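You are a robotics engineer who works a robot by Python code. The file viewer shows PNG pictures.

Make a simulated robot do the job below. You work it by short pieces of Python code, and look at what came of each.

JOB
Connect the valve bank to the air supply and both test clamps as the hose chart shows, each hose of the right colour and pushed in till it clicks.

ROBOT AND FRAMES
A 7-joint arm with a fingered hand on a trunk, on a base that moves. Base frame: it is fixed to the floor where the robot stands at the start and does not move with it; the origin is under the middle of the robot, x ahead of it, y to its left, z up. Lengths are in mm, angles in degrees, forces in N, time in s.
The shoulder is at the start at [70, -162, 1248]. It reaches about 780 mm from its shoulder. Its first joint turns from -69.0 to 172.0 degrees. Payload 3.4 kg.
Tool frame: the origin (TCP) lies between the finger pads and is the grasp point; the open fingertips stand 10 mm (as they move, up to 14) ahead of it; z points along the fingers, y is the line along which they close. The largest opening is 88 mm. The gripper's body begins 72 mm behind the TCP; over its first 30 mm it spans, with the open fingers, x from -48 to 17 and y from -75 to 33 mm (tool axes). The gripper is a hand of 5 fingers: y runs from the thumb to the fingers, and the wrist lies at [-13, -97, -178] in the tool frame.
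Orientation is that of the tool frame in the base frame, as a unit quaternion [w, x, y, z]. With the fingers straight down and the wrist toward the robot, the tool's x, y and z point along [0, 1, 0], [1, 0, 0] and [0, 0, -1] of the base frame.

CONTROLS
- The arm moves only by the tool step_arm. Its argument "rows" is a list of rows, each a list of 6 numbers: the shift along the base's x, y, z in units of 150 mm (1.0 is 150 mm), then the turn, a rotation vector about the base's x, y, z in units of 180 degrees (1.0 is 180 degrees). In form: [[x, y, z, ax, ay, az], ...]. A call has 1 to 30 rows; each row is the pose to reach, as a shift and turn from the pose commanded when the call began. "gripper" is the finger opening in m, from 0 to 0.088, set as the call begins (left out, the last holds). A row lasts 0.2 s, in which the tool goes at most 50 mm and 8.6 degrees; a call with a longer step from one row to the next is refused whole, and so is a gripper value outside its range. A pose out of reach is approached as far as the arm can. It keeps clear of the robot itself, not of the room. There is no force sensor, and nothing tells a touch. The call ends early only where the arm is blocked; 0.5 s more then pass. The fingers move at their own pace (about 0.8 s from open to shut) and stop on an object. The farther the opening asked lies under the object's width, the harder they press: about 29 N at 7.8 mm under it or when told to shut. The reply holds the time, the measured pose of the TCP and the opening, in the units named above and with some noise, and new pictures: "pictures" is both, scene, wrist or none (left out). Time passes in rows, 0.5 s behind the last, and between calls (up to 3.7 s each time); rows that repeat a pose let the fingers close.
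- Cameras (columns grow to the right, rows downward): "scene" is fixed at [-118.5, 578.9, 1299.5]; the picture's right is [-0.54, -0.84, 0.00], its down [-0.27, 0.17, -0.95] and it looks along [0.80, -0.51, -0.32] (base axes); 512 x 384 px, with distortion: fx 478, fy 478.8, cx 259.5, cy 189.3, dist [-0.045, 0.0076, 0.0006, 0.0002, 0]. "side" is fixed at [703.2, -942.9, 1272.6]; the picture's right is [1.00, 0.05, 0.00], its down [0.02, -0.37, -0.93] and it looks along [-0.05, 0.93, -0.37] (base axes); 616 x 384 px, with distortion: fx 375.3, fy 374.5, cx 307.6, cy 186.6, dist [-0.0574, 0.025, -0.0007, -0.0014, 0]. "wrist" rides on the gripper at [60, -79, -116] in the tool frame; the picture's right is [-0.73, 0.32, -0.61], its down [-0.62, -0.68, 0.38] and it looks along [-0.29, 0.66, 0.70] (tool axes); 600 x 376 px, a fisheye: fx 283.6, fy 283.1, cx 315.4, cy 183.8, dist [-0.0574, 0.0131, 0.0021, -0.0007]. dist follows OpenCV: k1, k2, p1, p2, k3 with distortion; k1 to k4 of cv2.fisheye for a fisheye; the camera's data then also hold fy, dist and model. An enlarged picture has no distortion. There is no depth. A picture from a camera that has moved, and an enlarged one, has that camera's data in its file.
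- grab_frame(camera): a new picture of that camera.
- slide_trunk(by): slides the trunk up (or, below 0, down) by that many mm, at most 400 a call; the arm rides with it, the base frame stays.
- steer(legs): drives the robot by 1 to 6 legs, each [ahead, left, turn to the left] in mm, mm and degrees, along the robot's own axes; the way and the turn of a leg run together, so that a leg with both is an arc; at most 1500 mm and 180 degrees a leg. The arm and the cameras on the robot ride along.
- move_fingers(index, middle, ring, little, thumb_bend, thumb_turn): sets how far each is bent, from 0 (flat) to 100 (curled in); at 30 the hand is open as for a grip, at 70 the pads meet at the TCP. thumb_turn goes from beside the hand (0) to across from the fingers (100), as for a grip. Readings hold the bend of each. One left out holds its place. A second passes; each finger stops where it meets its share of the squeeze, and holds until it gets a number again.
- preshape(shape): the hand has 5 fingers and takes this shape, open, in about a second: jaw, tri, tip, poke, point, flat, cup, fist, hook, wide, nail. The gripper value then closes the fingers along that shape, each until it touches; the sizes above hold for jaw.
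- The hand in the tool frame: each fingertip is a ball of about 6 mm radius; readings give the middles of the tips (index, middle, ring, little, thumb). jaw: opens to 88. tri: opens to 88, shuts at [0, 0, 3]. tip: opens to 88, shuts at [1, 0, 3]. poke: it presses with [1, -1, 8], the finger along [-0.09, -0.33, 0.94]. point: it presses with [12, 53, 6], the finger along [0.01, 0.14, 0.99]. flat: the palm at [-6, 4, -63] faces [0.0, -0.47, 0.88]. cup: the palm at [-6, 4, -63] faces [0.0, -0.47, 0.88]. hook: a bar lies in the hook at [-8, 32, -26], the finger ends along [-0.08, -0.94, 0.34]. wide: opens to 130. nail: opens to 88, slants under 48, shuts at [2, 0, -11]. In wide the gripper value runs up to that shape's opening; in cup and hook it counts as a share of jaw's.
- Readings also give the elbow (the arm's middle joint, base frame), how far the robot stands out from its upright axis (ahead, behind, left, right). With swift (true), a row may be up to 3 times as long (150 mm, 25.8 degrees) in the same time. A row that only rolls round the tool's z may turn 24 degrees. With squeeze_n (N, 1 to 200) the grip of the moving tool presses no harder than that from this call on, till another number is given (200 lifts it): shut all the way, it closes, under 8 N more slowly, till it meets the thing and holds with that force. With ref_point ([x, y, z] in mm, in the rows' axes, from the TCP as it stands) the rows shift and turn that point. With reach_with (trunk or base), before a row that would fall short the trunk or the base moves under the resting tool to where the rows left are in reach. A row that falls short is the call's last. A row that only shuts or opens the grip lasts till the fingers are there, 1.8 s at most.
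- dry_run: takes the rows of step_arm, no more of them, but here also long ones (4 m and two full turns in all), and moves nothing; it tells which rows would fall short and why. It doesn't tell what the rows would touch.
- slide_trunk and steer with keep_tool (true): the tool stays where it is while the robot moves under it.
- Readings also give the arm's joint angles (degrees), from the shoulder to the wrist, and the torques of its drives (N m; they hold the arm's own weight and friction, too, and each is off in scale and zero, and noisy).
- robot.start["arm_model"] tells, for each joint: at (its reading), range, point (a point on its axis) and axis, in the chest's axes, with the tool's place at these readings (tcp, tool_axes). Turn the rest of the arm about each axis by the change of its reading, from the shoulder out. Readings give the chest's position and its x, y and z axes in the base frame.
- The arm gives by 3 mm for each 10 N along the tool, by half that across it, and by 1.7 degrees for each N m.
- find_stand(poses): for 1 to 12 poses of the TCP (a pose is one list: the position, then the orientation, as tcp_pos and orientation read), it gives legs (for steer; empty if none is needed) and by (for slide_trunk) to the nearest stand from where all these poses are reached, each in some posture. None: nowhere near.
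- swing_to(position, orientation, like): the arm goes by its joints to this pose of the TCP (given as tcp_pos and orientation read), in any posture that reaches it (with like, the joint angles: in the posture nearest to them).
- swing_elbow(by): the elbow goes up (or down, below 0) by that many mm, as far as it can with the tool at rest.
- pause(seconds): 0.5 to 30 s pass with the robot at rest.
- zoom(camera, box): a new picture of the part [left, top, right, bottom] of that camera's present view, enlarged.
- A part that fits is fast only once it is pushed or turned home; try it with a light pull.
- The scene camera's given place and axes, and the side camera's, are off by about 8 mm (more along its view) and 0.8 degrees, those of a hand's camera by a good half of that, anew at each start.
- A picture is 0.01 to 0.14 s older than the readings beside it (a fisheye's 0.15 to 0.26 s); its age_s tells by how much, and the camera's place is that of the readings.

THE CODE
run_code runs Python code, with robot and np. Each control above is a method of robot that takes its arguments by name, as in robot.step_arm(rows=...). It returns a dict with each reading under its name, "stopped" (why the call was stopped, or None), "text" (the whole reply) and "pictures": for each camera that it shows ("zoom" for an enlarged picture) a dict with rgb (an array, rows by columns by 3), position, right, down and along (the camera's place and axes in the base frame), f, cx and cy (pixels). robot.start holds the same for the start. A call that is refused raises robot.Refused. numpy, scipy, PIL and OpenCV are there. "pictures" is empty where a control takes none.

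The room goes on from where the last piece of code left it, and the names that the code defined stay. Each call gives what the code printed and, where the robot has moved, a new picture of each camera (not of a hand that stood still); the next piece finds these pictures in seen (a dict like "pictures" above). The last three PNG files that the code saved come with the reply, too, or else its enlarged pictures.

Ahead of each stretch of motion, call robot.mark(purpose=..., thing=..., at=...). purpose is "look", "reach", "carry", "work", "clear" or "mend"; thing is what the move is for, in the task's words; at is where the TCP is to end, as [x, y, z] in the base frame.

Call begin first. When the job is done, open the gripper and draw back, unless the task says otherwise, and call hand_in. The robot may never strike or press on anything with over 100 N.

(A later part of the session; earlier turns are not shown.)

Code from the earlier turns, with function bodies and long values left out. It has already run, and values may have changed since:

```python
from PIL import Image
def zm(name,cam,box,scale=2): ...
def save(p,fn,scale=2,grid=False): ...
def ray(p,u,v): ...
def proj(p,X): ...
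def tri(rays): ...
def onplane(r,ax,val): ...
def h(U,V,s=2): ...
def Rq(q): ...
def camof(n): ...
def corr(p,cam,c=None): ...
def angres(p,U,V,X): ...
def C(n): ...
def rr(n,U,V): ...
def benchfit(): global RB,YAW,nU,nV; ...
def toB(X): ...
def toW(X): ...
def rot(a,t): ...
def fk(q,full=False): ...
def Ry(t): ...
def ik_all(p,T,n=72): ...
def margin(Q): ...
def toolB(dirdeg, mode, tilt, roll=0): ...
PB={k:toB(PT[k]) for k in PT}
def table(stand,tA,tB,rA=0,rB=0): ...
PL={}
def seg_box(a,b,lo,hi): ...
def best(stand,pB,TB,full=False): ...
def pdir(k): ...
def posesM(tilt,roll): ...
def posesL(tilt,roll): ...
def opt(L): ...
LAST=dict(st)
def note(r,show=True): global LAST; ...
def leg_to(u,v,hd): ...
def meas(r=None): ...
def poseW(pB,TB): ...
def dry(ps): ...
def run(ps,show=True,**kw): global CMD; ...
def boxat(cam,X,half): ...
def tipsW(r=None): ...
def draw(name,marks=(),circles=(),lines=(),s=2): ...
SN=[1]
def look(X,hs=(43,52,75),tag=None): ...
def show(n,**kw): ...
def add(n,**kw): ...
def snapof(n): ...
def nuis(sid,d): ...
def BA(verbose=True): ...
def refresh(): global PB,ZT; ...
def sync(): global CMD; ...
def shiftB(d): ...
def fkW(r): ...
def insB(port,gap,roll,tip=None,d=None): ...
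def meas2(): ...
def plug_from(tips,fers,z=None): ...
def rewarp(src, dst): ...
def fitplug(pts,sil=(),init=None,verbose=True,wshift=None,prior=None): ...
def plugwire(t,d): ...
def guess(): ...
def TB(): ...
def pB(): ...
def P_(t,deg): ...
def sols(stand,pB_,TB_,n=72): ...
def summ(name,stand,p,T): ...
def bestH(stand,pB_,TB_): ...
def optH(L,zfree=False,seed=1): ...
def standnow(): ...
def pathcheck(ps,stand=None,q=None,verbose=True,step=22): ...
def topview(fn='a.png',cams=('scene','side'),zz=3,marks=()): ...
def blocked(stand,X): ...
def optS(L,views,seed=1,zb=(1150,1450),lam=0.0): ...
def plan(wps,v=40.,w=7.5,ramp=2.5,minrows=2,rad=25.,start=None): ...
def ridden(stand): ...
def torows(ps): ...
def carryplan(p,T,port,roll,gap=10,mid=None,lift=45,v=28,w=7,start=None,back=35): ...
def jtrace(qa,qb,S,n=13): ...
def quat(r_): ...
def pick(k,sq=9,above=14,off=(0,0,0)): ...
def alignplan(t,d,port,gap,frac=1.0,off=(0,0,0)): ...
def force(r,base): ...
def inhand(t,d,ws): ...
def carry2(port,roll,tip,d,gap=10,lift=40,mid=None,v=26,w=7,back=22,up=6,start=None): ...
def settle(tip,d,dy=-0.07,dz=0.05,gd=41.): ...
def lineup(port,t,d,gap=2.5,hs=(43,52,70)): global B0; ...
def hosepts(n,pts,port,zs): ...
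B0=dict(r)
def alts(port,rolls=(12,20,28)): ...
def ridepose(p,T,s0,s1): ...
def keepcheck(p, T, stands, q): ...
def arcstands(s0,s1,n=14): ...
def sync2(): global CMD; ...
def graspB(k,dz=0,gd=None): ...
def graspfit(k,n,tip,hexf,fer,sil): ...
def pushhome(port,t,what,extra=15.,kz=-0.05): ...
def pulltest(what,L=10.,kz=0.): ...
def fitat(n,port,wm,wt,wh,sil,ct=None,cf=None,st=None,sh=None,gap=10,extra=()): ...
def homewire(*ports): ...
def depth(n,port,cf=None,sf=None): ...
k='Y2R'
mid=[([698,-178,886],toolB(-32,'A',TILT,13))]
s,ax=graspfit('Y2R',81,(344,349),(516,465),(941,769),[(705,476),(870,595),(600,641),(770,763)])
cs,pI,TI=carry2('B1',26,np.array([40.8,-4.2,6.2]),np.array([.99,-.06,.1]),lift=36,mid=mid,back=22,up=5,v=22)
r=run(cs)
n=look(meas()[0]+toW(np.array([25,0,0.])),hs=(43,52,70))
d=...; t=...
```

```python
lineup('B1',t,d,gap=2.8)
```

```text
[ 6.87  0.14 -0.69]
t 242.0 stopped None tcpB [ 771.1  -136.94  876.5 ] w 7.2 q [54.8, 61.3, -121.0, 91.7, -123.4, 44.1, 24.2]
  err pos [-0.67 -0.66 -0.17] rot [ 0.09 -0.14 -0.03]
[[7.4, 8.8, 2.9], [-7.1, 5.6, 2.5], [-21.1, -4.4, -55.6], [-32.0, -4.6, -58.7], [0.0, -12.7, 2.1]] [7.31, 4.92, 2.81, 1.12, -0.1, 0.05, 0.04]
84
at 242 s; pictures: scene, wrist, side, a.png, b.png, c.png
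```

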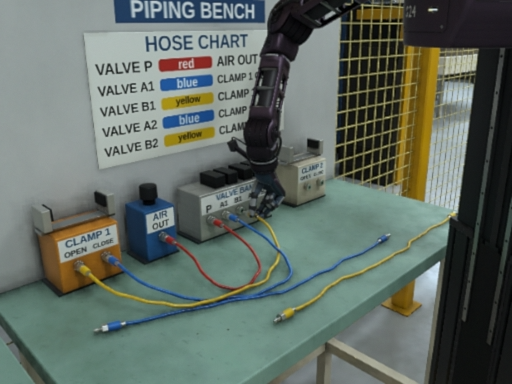

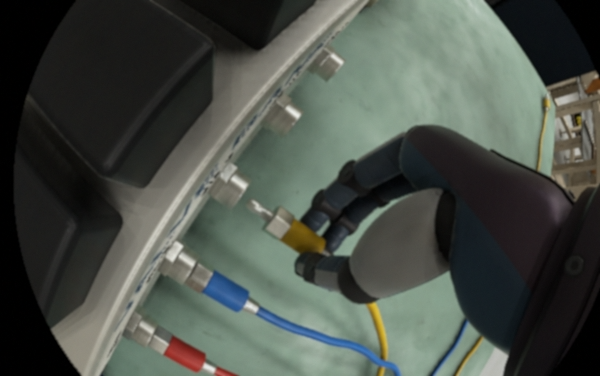

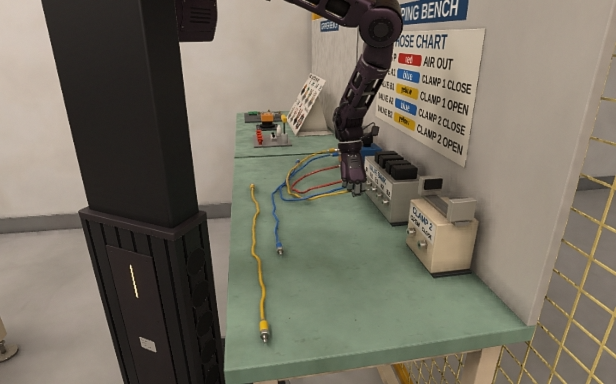

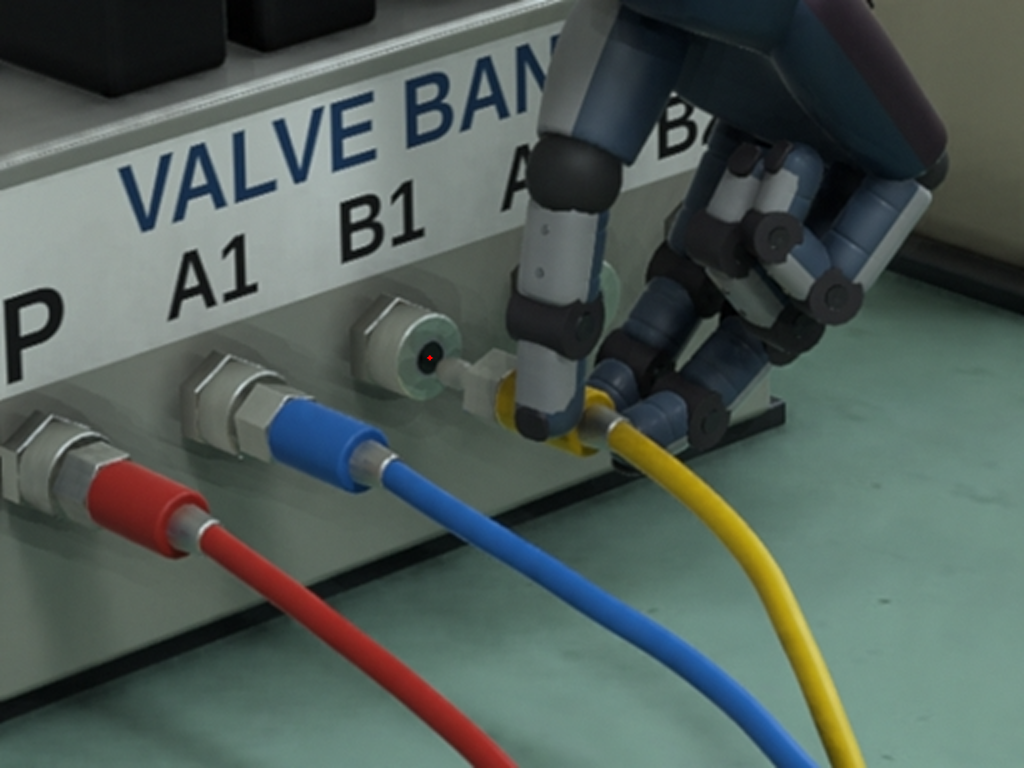

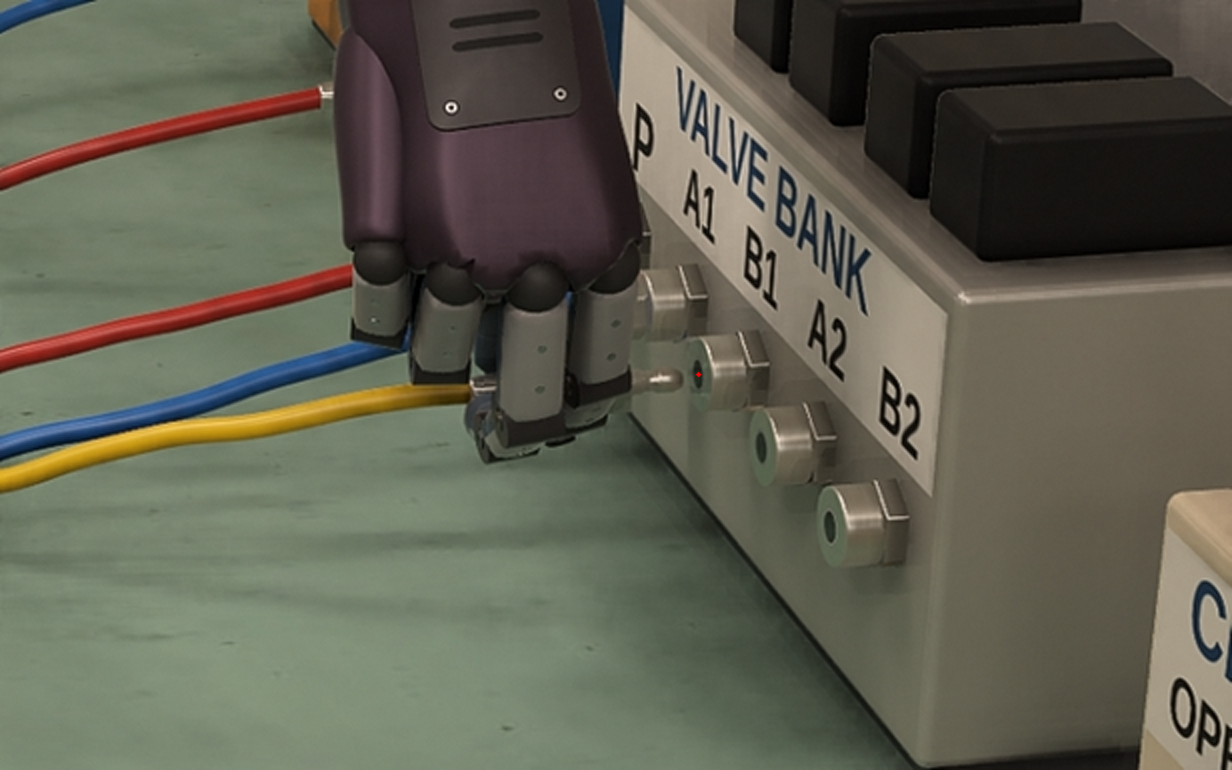

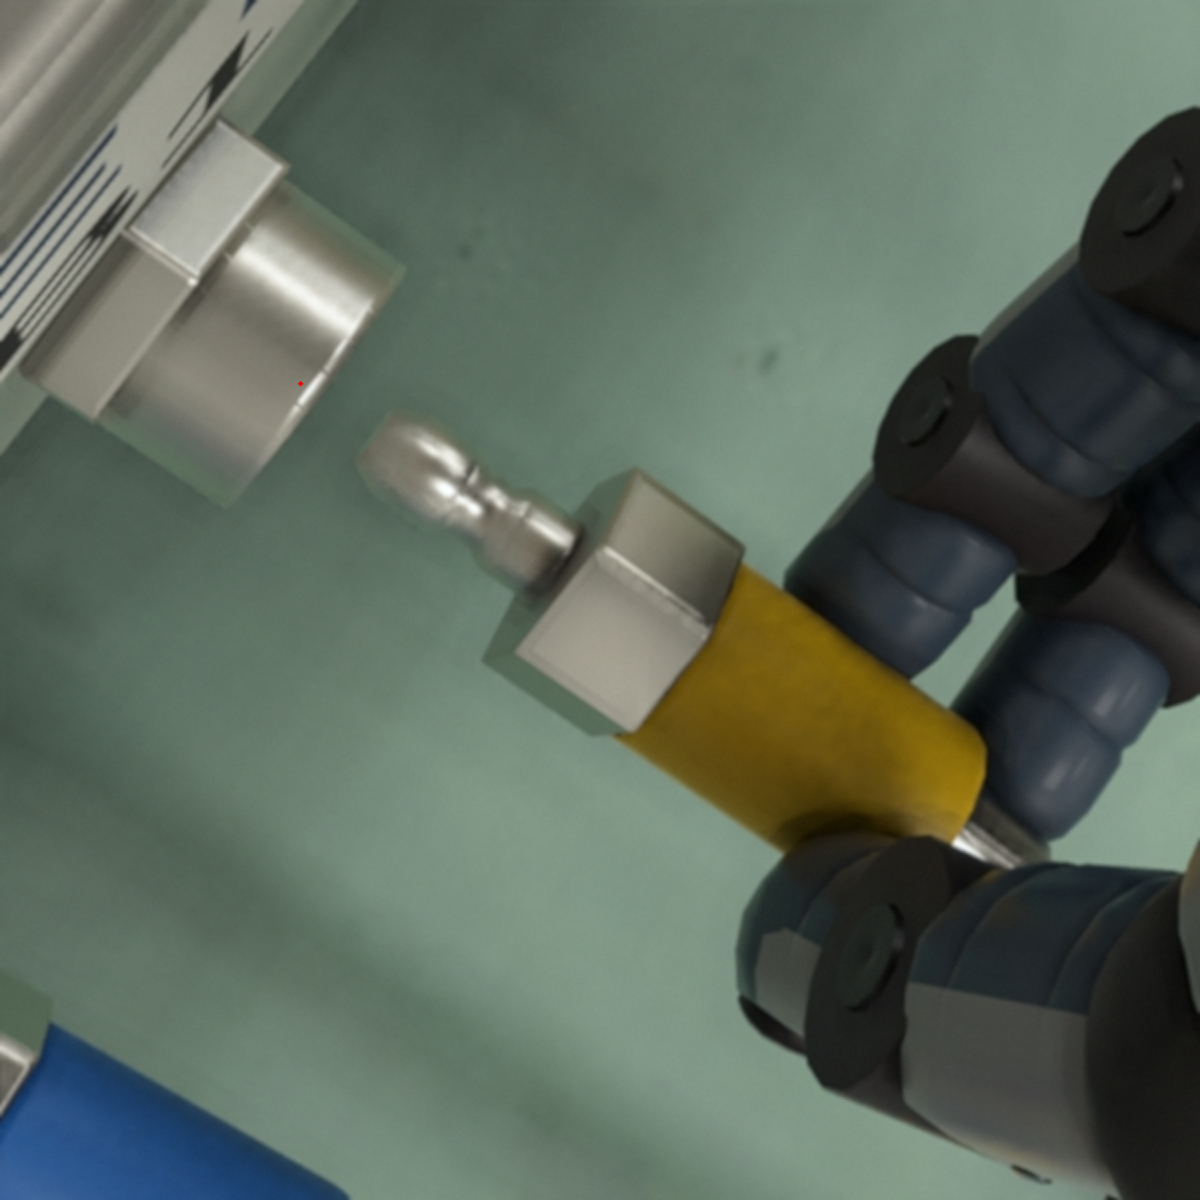

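```python
t,d,ws=fitat(84,'B1',(317,388),(374,437),(558,564),[(765,578),(958,716),(640,751),(762,835)],ct=(443,369),cf=(617,434),st=(684,377),sh=(633,381),gap=3)
e=t-PB['B1']
if np.hypot(e[1],e[2])<1.3 and d[0]>0.999:
    pushhome('B1',t,'push the yellow hose plug into valve B1 till it clicks',extra=20.); show(SN[0],lines=homewire('B1'))
```

```text
tip [ 812.76 -133.89  875.38] yaw,pitch [-0.23  0.18] wshift [1.65 0.31 0.4 ] sd [0.18 0.23 0.24 0.34 0.52] maxres 3.9
tip-port [-3.54  0.08 -0.87] inhand (array([40.27, -1.75,  6.09]), array([1.  , 0.01, 0.08]))
t 243.3 stopped None tcpB [ 777.89 -137.74  876.3 ] w 7.1 q [55.1, 61.5, -120.9, 90.1, -121.5, 43.3, 21.7]
  err pos [-2.42 -1.38 -1.24] rot [0.11 0.06 0.14]
Traceback (most recent call last):
  File "code150", line 5, in <module>
    pushhome('B1',t,'push the yellow hose plug into valve B1 till it clicks',extra=20.); show(SN[0],lines=homewire('B1'))
    ~~~~~~~~^^^^^^^^^^^^^^^^^^^^^^^^^^^^^^^^^^^^^^^^^^^^^^^^^^^^^^^^^^^^^^^^^^^^^^^^^^^
  File "code126", line 7, in pushhome
    r=run([shiftB(c*k+[x*L,0,0]) for x,k in ((.06,0.7),(.2,1),(.48,1),(.76,1),(1,1))]); F=force(r,B0); print(r['fingertips'],r['joint torques'],F)
                                                                                          ~~~~~^^^^^^
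  File "code61", line 5, in force
    q=np.array(r['joint angles']); p_,T_,Pj,Aj=fk(q,True); A=np.array(r['chest axes']).T
                                               ~~^^^^^^^^
  File "code11", line 34, in fk
    P.append(Rm@pt[i]+t);A.append(Rm@ax[i])
                                  ~~^~~~~~
ValueError: matmul: Input operand 1 does not have enough dimensions (has 0, gufunc core with signature (n?,k),(k,m?)->(n?,m?) requires 1)
at 243 s; pictures: scene, wrist, side, a.png, b.png, c.png
```

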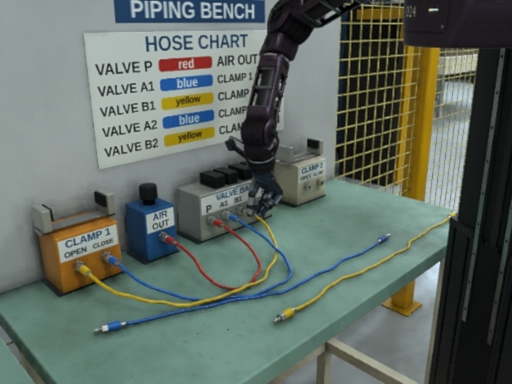

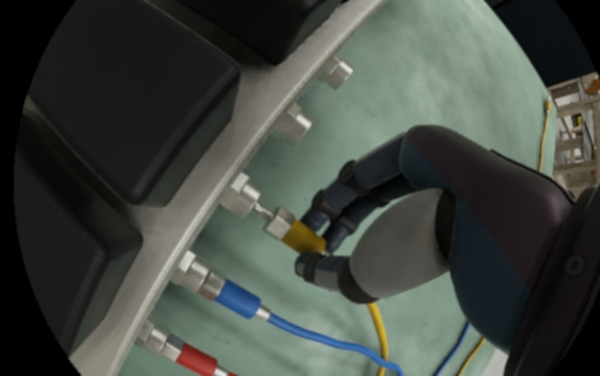

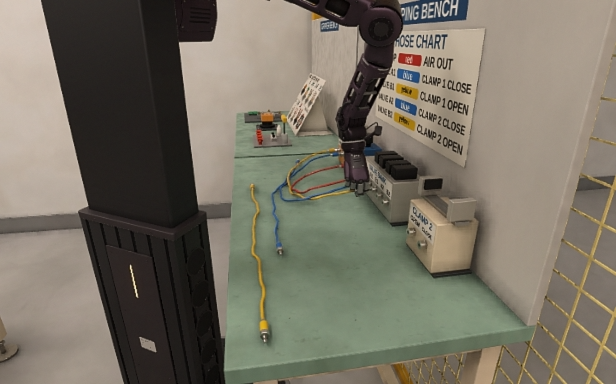

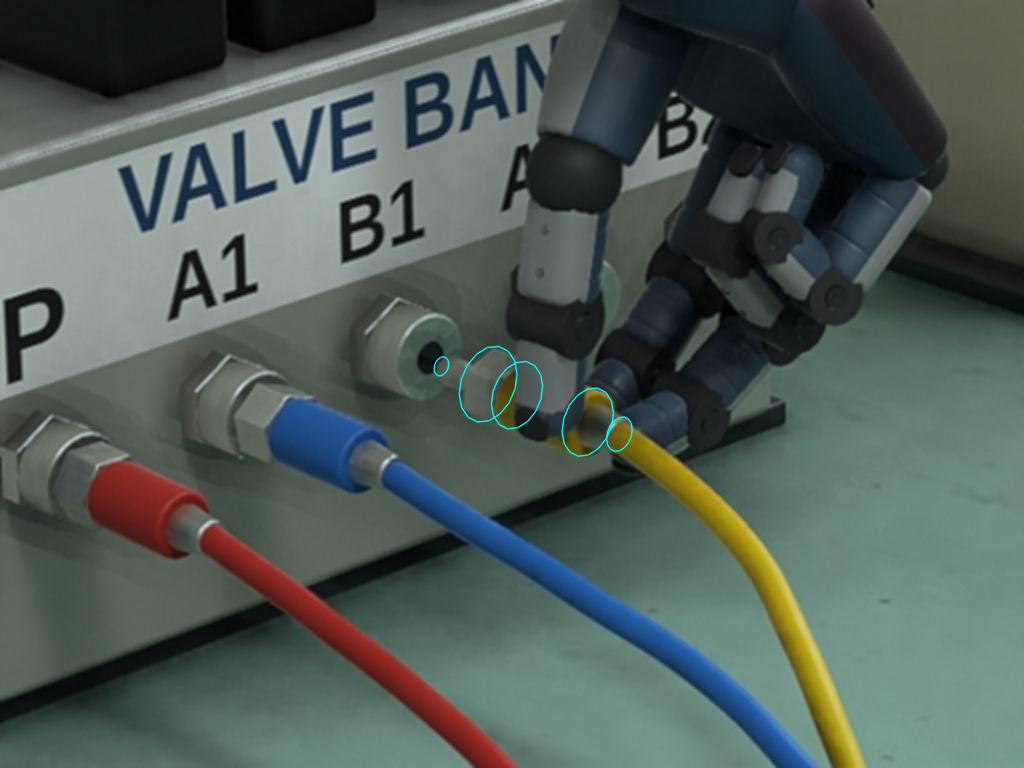

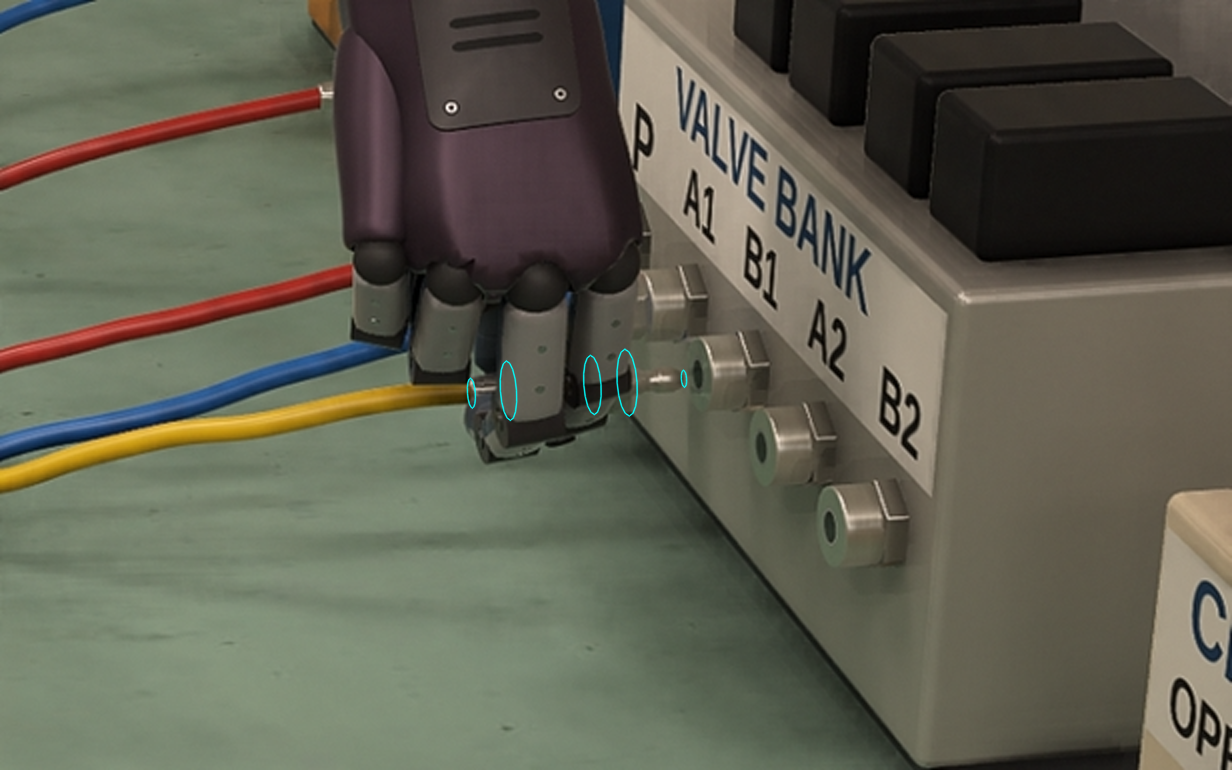

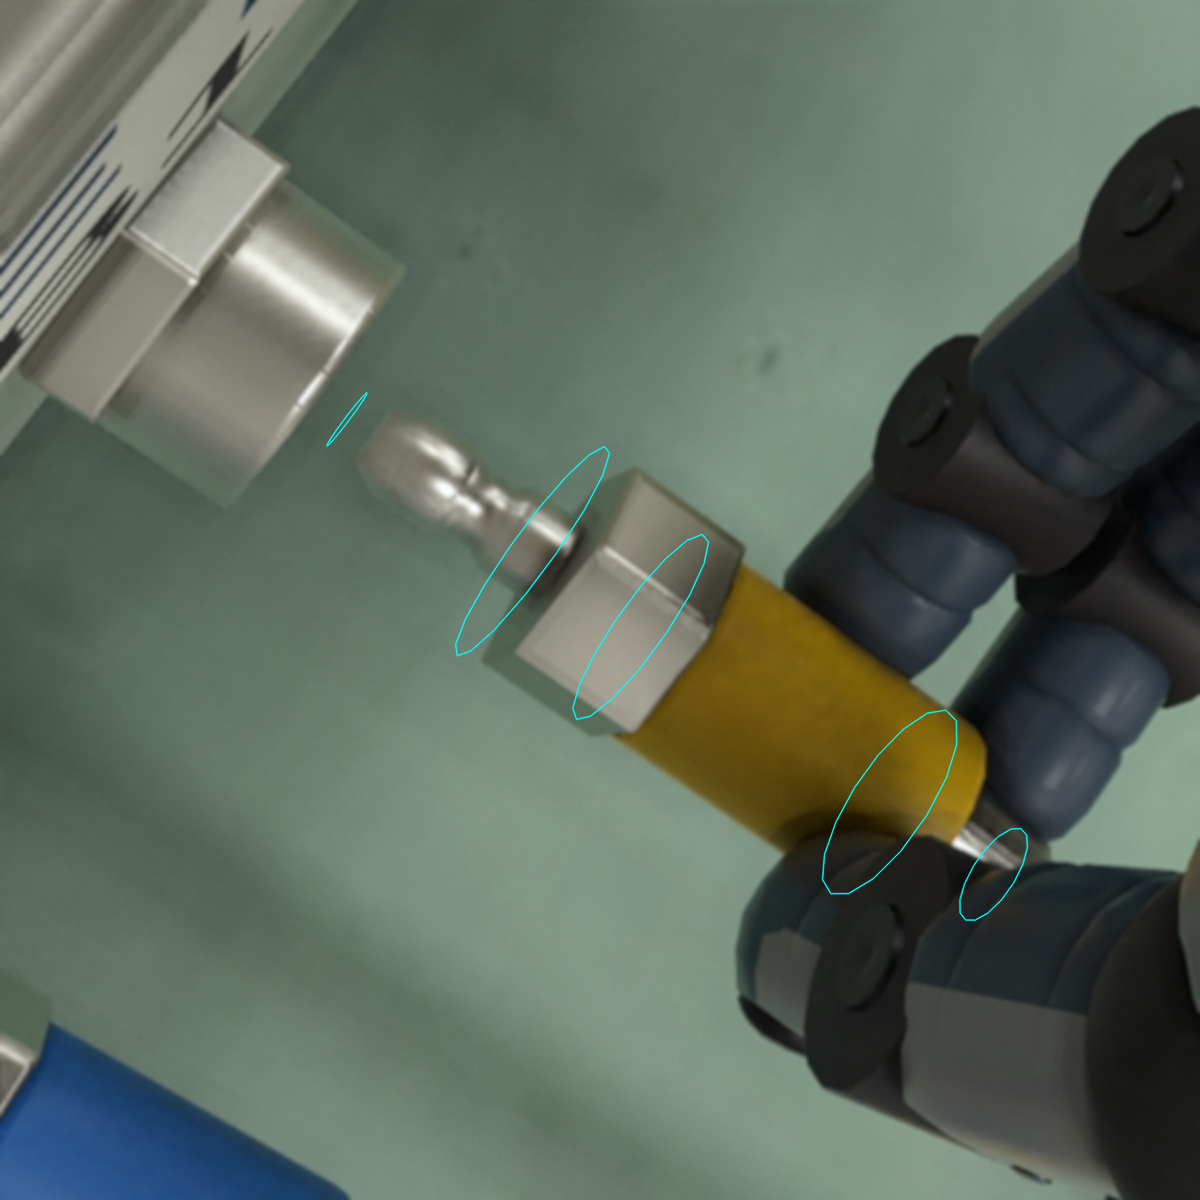

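```python
import linecache
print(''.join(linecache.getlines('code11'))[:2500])
# all globals that my helpers read
import dis,types
used=set()
def walk(co):
    for i in dis.get_instructions(co):
        if i.opname=='LOAD_GLOBAL': used.add(i.argval)
    for c_ in co.co_consts:
        if isinstance(c_,types.CodeType): walk(c_)
for nm,f_ in list(globals().items()):
    if isinstance(f_,types.FunctionType) and f_.__code__.co_filename.startswith('code'): walk(f_.__code__)
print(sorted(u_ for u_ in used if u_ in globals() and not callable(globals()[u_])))
```

```text
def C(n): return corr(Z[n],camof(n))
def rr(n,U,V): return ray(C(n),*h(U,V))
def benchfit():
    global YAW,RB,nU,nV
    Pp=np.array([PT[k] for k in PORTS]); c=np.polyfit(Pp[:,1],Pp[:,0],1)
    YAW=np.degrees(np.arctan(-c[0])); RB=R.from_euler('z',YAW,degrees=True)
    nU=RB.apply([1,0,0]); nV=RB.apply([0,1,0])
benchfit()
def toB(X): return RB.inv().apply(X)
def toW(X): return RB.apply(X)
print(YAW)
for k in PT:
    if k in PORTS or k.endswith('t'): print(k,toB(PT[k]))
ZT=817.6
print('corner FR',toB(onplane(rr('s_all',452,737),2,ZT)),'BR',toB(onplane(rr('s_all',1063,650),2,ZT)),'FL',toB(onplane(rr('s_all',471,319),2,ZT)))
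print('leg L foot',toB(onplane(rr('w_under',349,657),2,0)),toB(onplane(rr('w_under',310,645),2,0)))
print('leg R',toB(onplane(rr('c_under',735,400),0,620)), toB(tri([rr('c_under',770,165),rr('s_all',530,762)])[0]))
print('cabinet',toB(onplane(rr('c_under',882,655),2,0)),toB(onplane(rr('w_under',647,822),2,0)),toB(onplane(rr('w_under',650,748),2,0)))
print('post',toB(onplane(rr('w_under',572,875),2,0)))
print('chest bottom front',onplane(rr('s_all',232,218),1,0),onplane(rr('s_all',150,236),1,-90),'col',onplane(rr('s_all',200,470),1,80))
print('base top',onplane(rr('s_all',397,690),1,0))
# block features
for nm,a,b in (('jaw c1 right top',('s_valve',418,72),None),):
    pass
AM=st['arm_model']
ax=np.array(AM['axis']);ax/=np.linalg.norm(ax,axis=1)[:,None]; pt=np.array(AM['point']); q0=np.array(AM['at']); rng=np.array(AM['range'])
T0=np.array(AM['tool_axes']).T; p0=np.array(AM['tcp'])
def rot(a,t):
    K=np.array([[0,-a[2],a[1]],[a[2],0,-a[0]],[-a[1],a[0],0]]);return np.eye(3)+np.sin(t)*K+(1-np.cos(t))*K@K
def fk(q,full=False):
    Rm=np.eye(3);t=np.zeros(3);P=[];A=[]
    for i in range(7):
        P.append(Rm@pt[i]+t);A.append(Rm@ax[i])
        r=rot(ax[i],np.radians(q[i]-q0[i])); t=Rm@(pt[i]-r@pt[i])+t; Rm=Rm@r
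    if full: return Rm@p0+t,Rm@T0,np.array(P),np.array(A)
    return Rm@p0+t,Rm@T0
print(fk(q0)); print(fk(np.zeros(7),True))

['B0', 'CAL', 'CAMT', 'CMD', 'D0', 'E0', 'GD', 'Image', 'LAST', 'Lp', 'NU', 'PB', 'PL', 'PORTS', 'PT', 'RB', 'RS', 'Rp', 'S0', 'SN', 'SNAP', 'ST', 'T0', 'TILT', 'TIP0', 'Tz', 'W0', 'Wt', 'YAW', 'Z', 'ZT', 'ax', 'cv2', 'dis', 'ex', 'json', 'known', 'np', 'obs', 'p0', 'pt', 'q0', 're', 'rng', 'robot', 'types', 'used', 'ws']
at 243 s; pictures: none, as the robot has not moved
```

```python
AM=robot.start['arm_model']
ax=np.array(AM['axis'],float);ax/=np.linalg.norm(ax,axis=1)[:,None]; T0=np.array(AM['tool_axes']).T; p0=np.array(AM['tcp'])
for nm,f_ in list(globals().items()):
    if isinstance(f_,types.FunctionType) and f_.__code__.co_filename.startswith('code'):
        used=set(); walk(f_.__code__)
        if used&{'ax','p0','T0'}: print(nm,used&{'ax','p0','T0'})
pf,Tf=fk(np.array(LAST['joint angles'])); A_=np.array(LAST['chest axes']).T
print(A_@pf+LAST['chest position'],LAST['tcp_pos'])
print(LAST['fingertips'],LAST['joint torques'],force(LAST,B0))
n=look(meas()[0]+toW(np.array([22,0,0.])),hs=(43,52,70)); show(n,marks=[toW(PB['B1'])]); print(n)
```

```text
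fk {'p0', 'T0', 'ax'}
[791.15  37.14 878.39] [789.2, 35.4, 876.3]
[[7.4, 8.8, 2.9], [-7.1, 5.6, 2.5], [-21.1, -4.4, -55.6], [-32.0, -4.6, -58.7], [0.0, -12.7, 2.1]] [7.59, 5.46, 3.2, -0.32, -0.3, 0.18, 0.02] [ 2.57 -0.17 -4.81]
85
at 243 s; pictures: a.png, b.png, c.png
```

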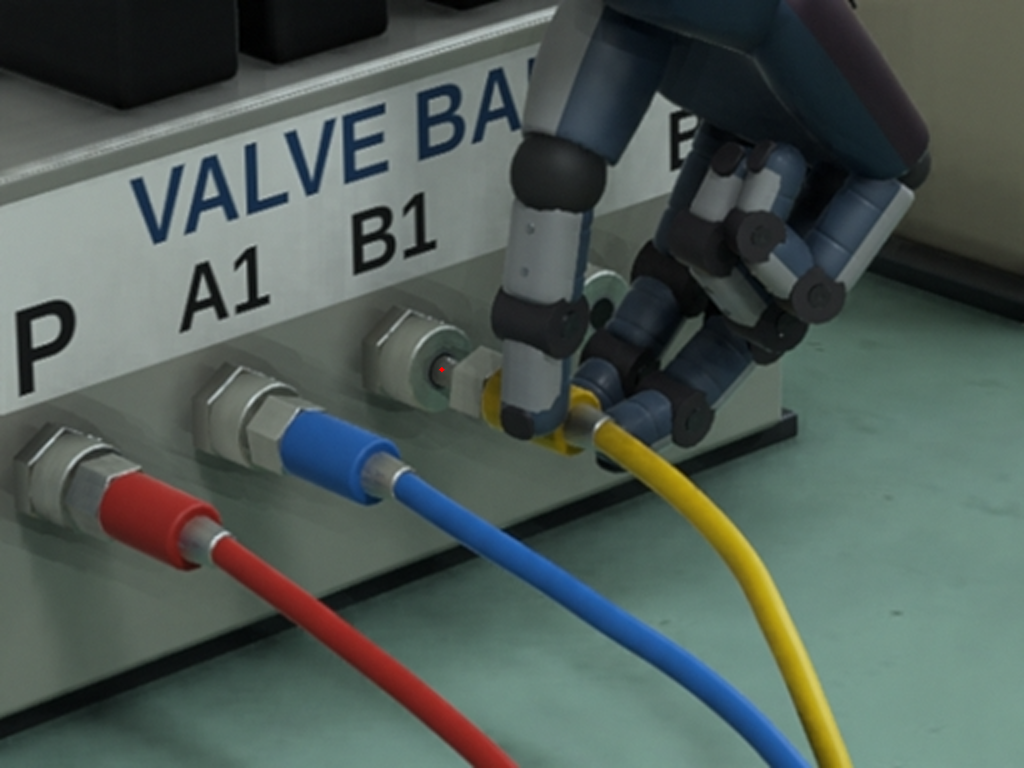

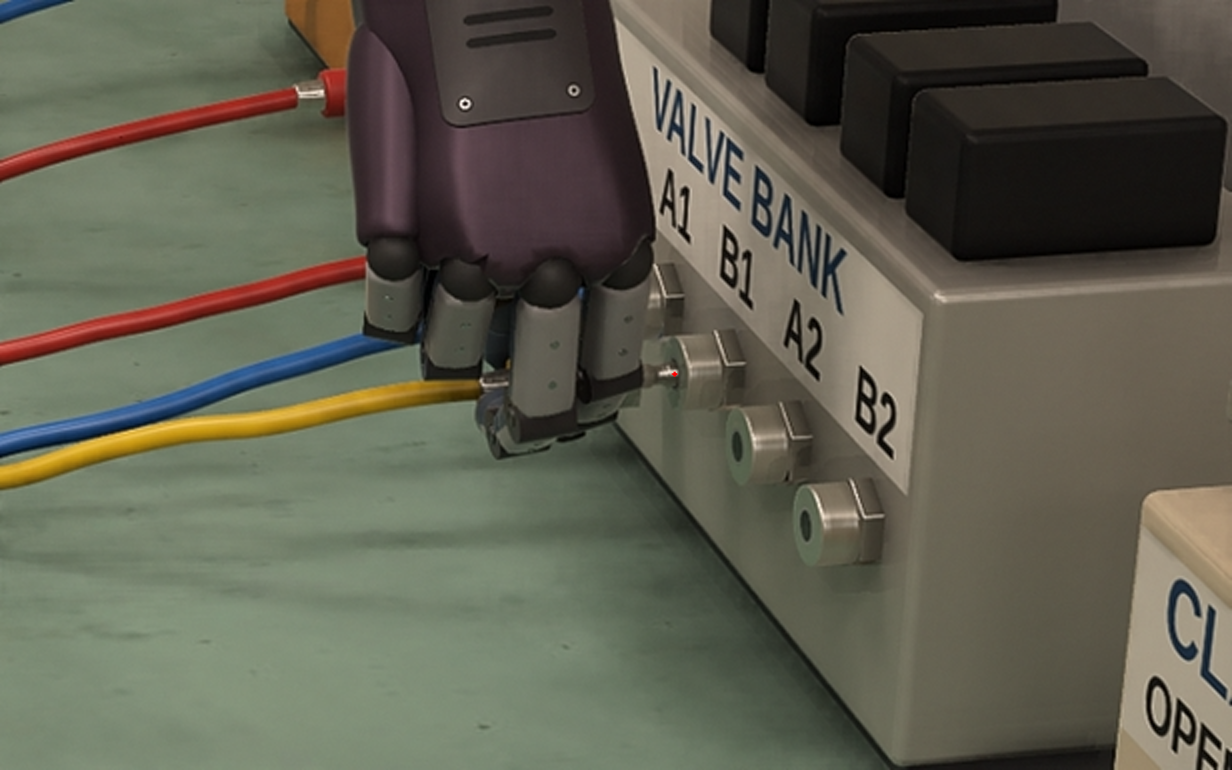

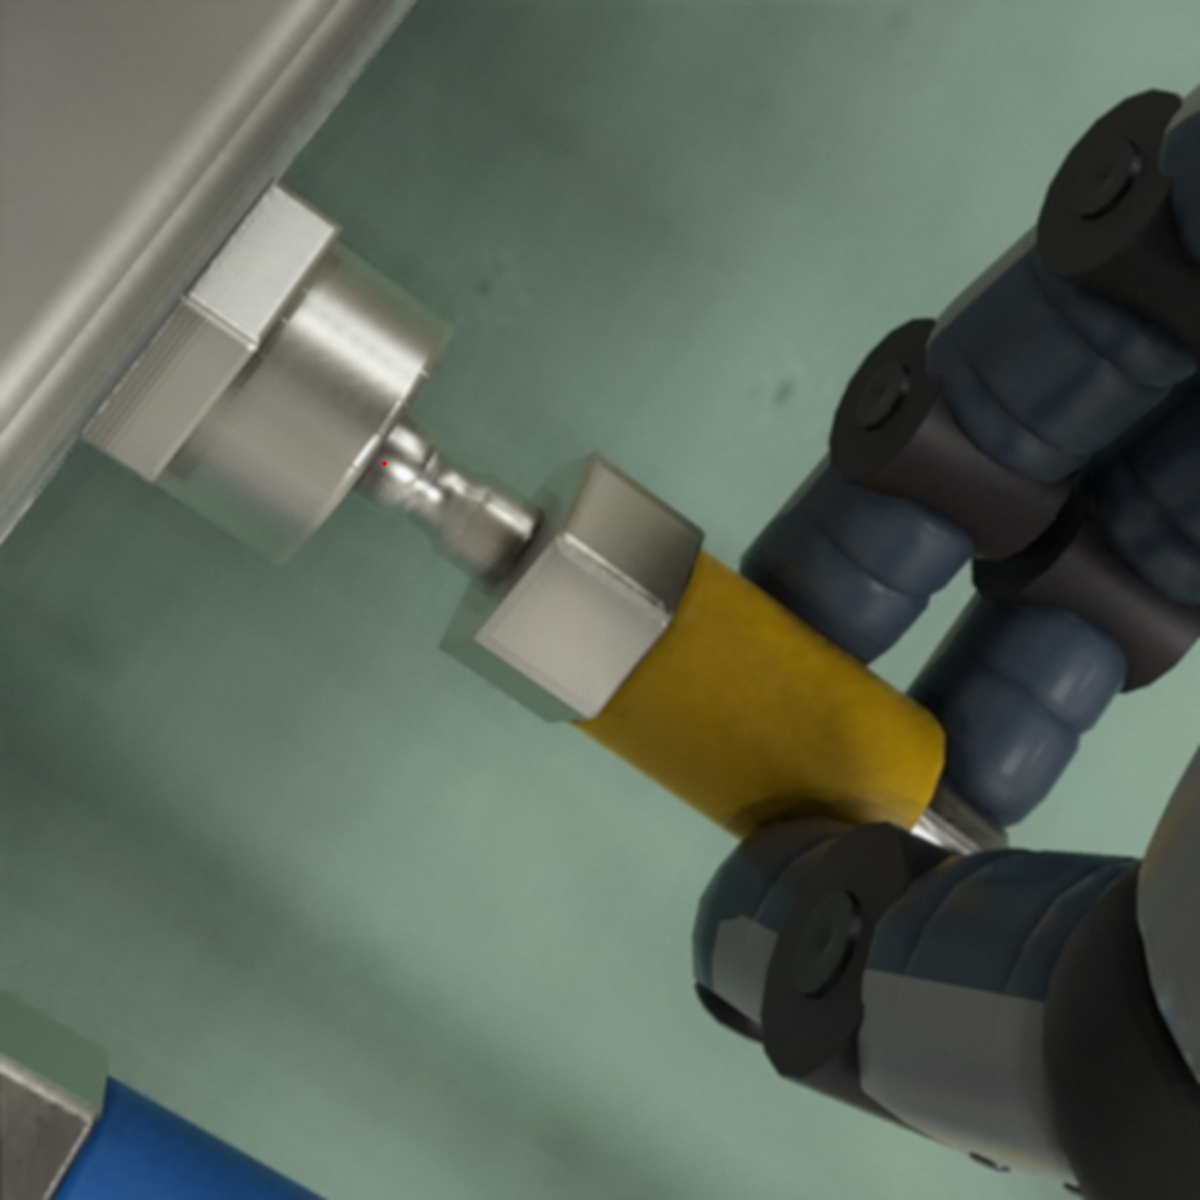

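```python
r=run([shiftB(np.array([1,0,-0.05])*x*20.5) for x in (.13,.33,.53,.73,.9,1,1,1)]); F=force(r,B0); print(r['fingertips'],r['joint torques'],F)
n=look(meas()[0]+toW(np.array([15,0,0.])),hs=(43,52,70)); show(n,lines=homewire('B1','A1')); print(n)
```

```text
t 245.0 stopped None tcpB [ 792.99 -138.04  877.1 ] w 7.0 q [55.4, 61.5, -120.7, 86.1, -116.6, 41.6, 15.3]
  err pos [-7.82 -1.69  0.59] rot [0.06 0.63 0.26]
[[7.1, 8.4, 2.7], [-8.0, 7.0, 3.9], [-21.1, -4.4, -55.6], [-32.0, -4.6, -58.7], [-3.4, -13.3, 1.9]] [12.8, 10.77, 4.86, -5.79, -2.11, 0.78, 0.5] [17.45  1.05  7.91]
86
at 245 s; pictures: scene, wrist, side, a.png, b.png, c.png
```

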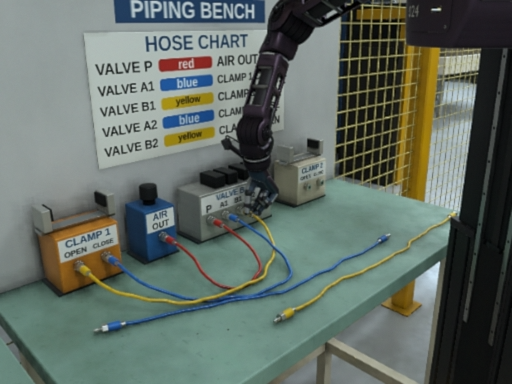

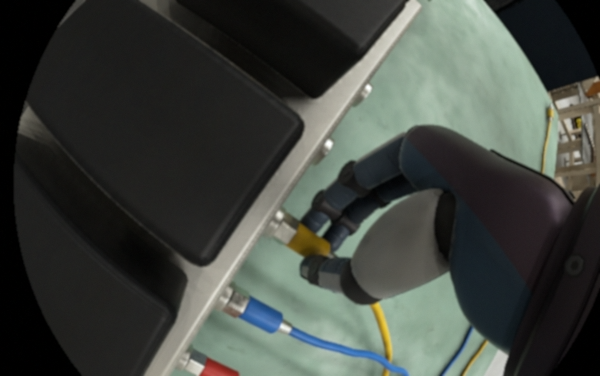

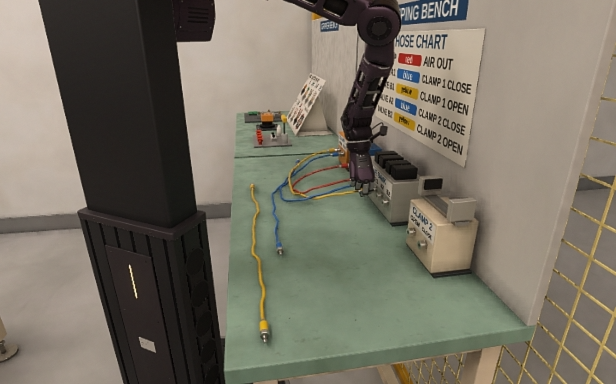

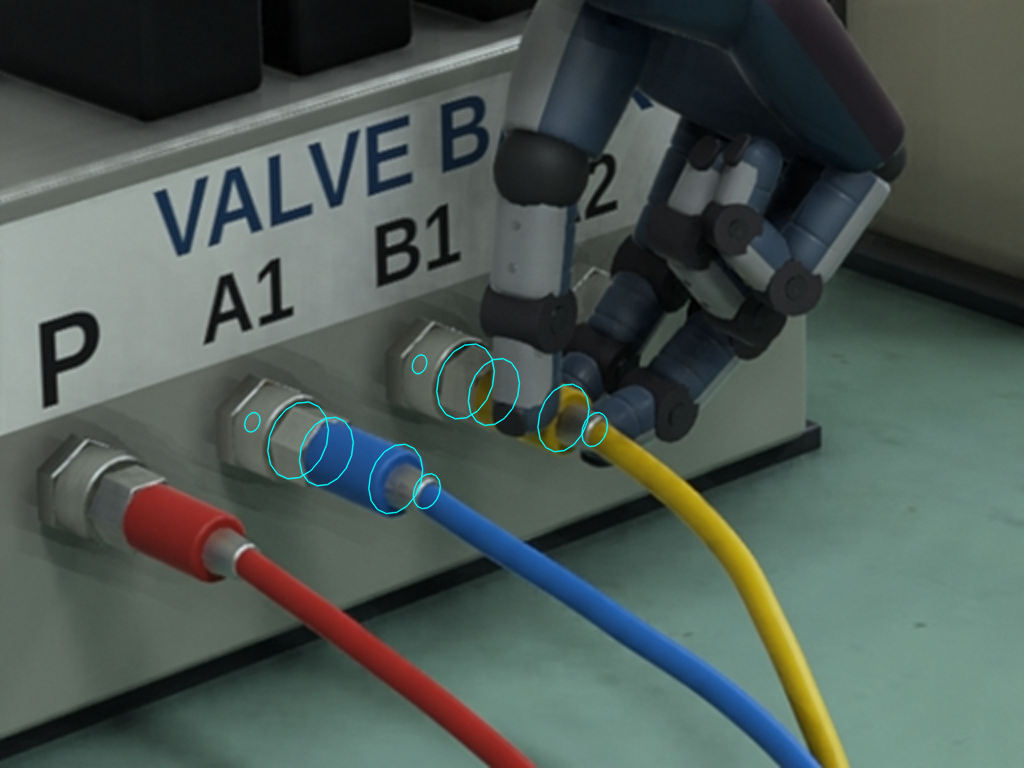

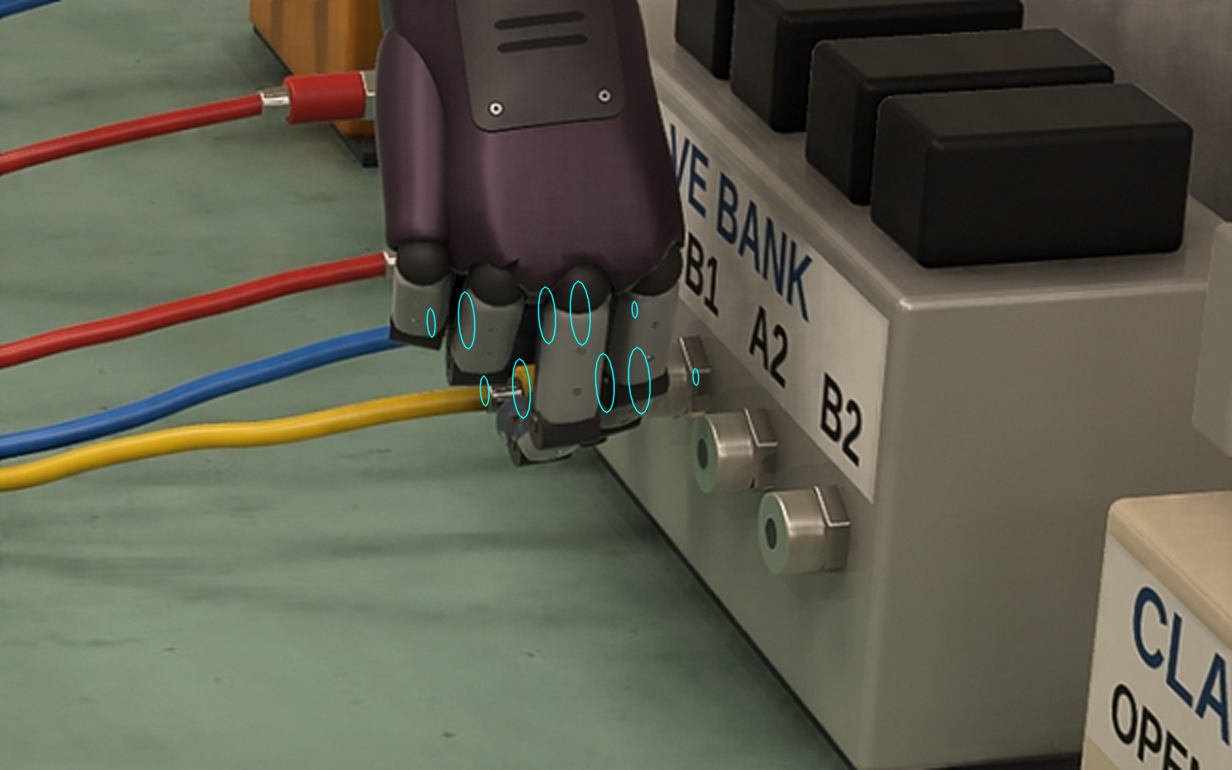

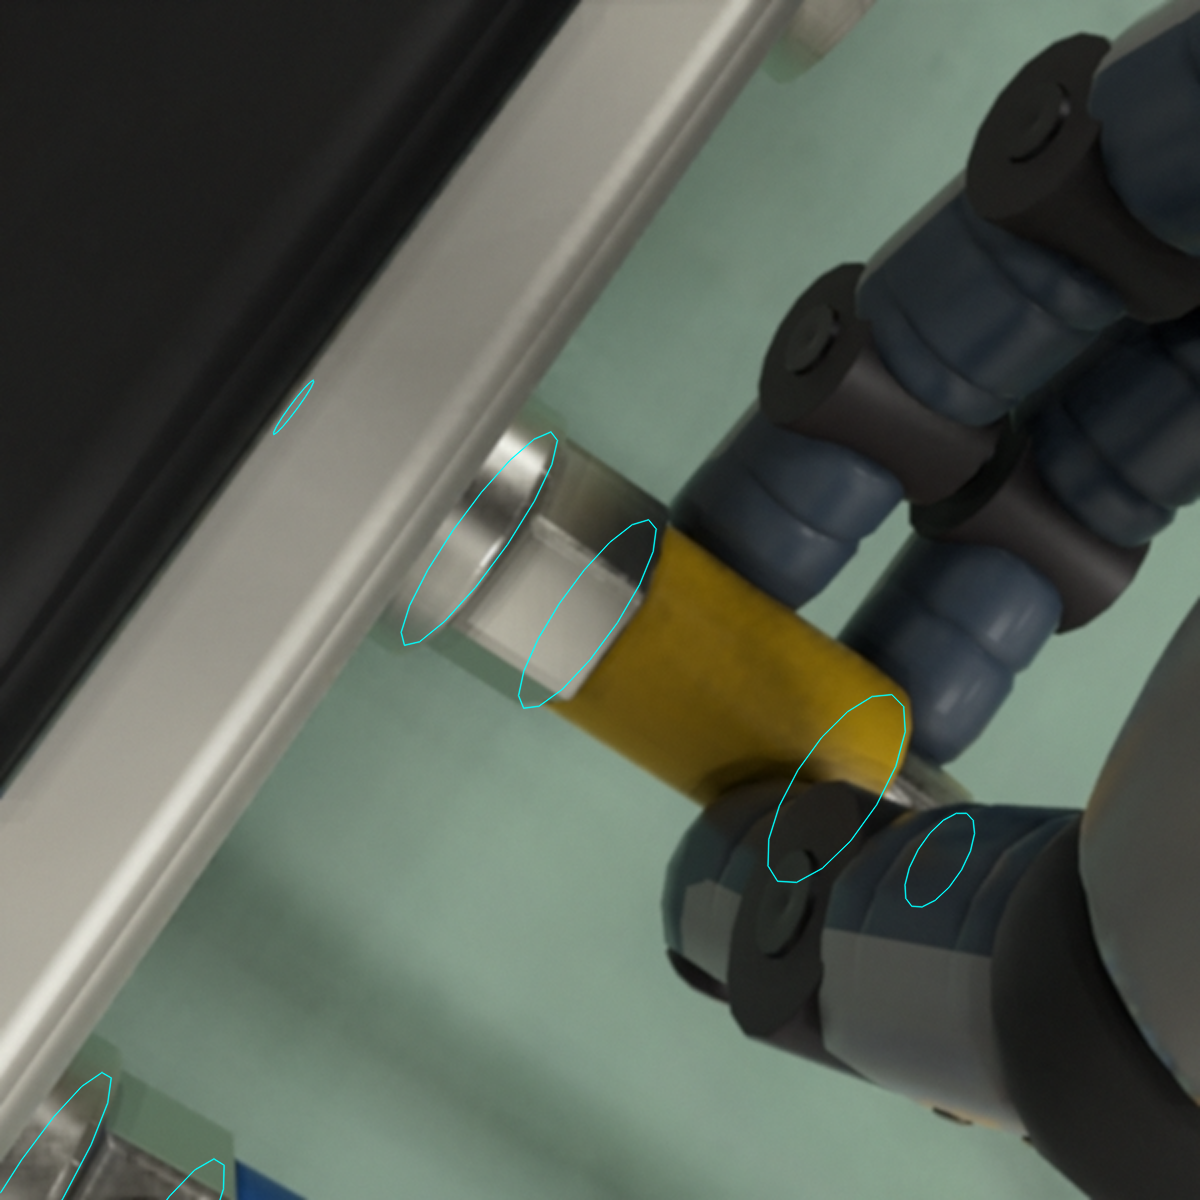

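```python
r=pulltest('the yellow hose plug in valve B1',L=16.)
n=look(meas()[0]+toW(np.array([18,0,0.])),hs=(43,52,70)); Image.fromarray(draw(f'w{n}',lines=homewire('B1'))).save('c.png'); print(n)
n=look(toW(np.array([538,-325,829.])),hs=(43,52,70)); print(n)
Image.fromarray(draw(f'c{n}')).save('a.png'); Image.fromarray(draw(f's{n}')).save('b.png')
```

```text
t 246.3 stopped None tcpB [ 787.47 -137.53  877.6 ] w 5.8 q [55.0, 61.6, -120.3, 89.0, -120.7, 43.3, 20.3]
  err pos [ 2.66 -1.17  1.09] rot [-0.07 -0.34 -0.09]
[[7.3, 8.5, 2.6], [-5.6, 6.0, 4.1], [-21.1, -4.4, -55.6], [-32.0, -4.6, -58.7], [1.4, -12.2, 3.5]] [5.0, 2.84, 2.44, 3.2, 0.56, -0.41, -0.15] [-5.54  0.15 -5.03]
87
88
at 246 s; pictures: scene, wrist, side, c.png, a.png, b.png
```

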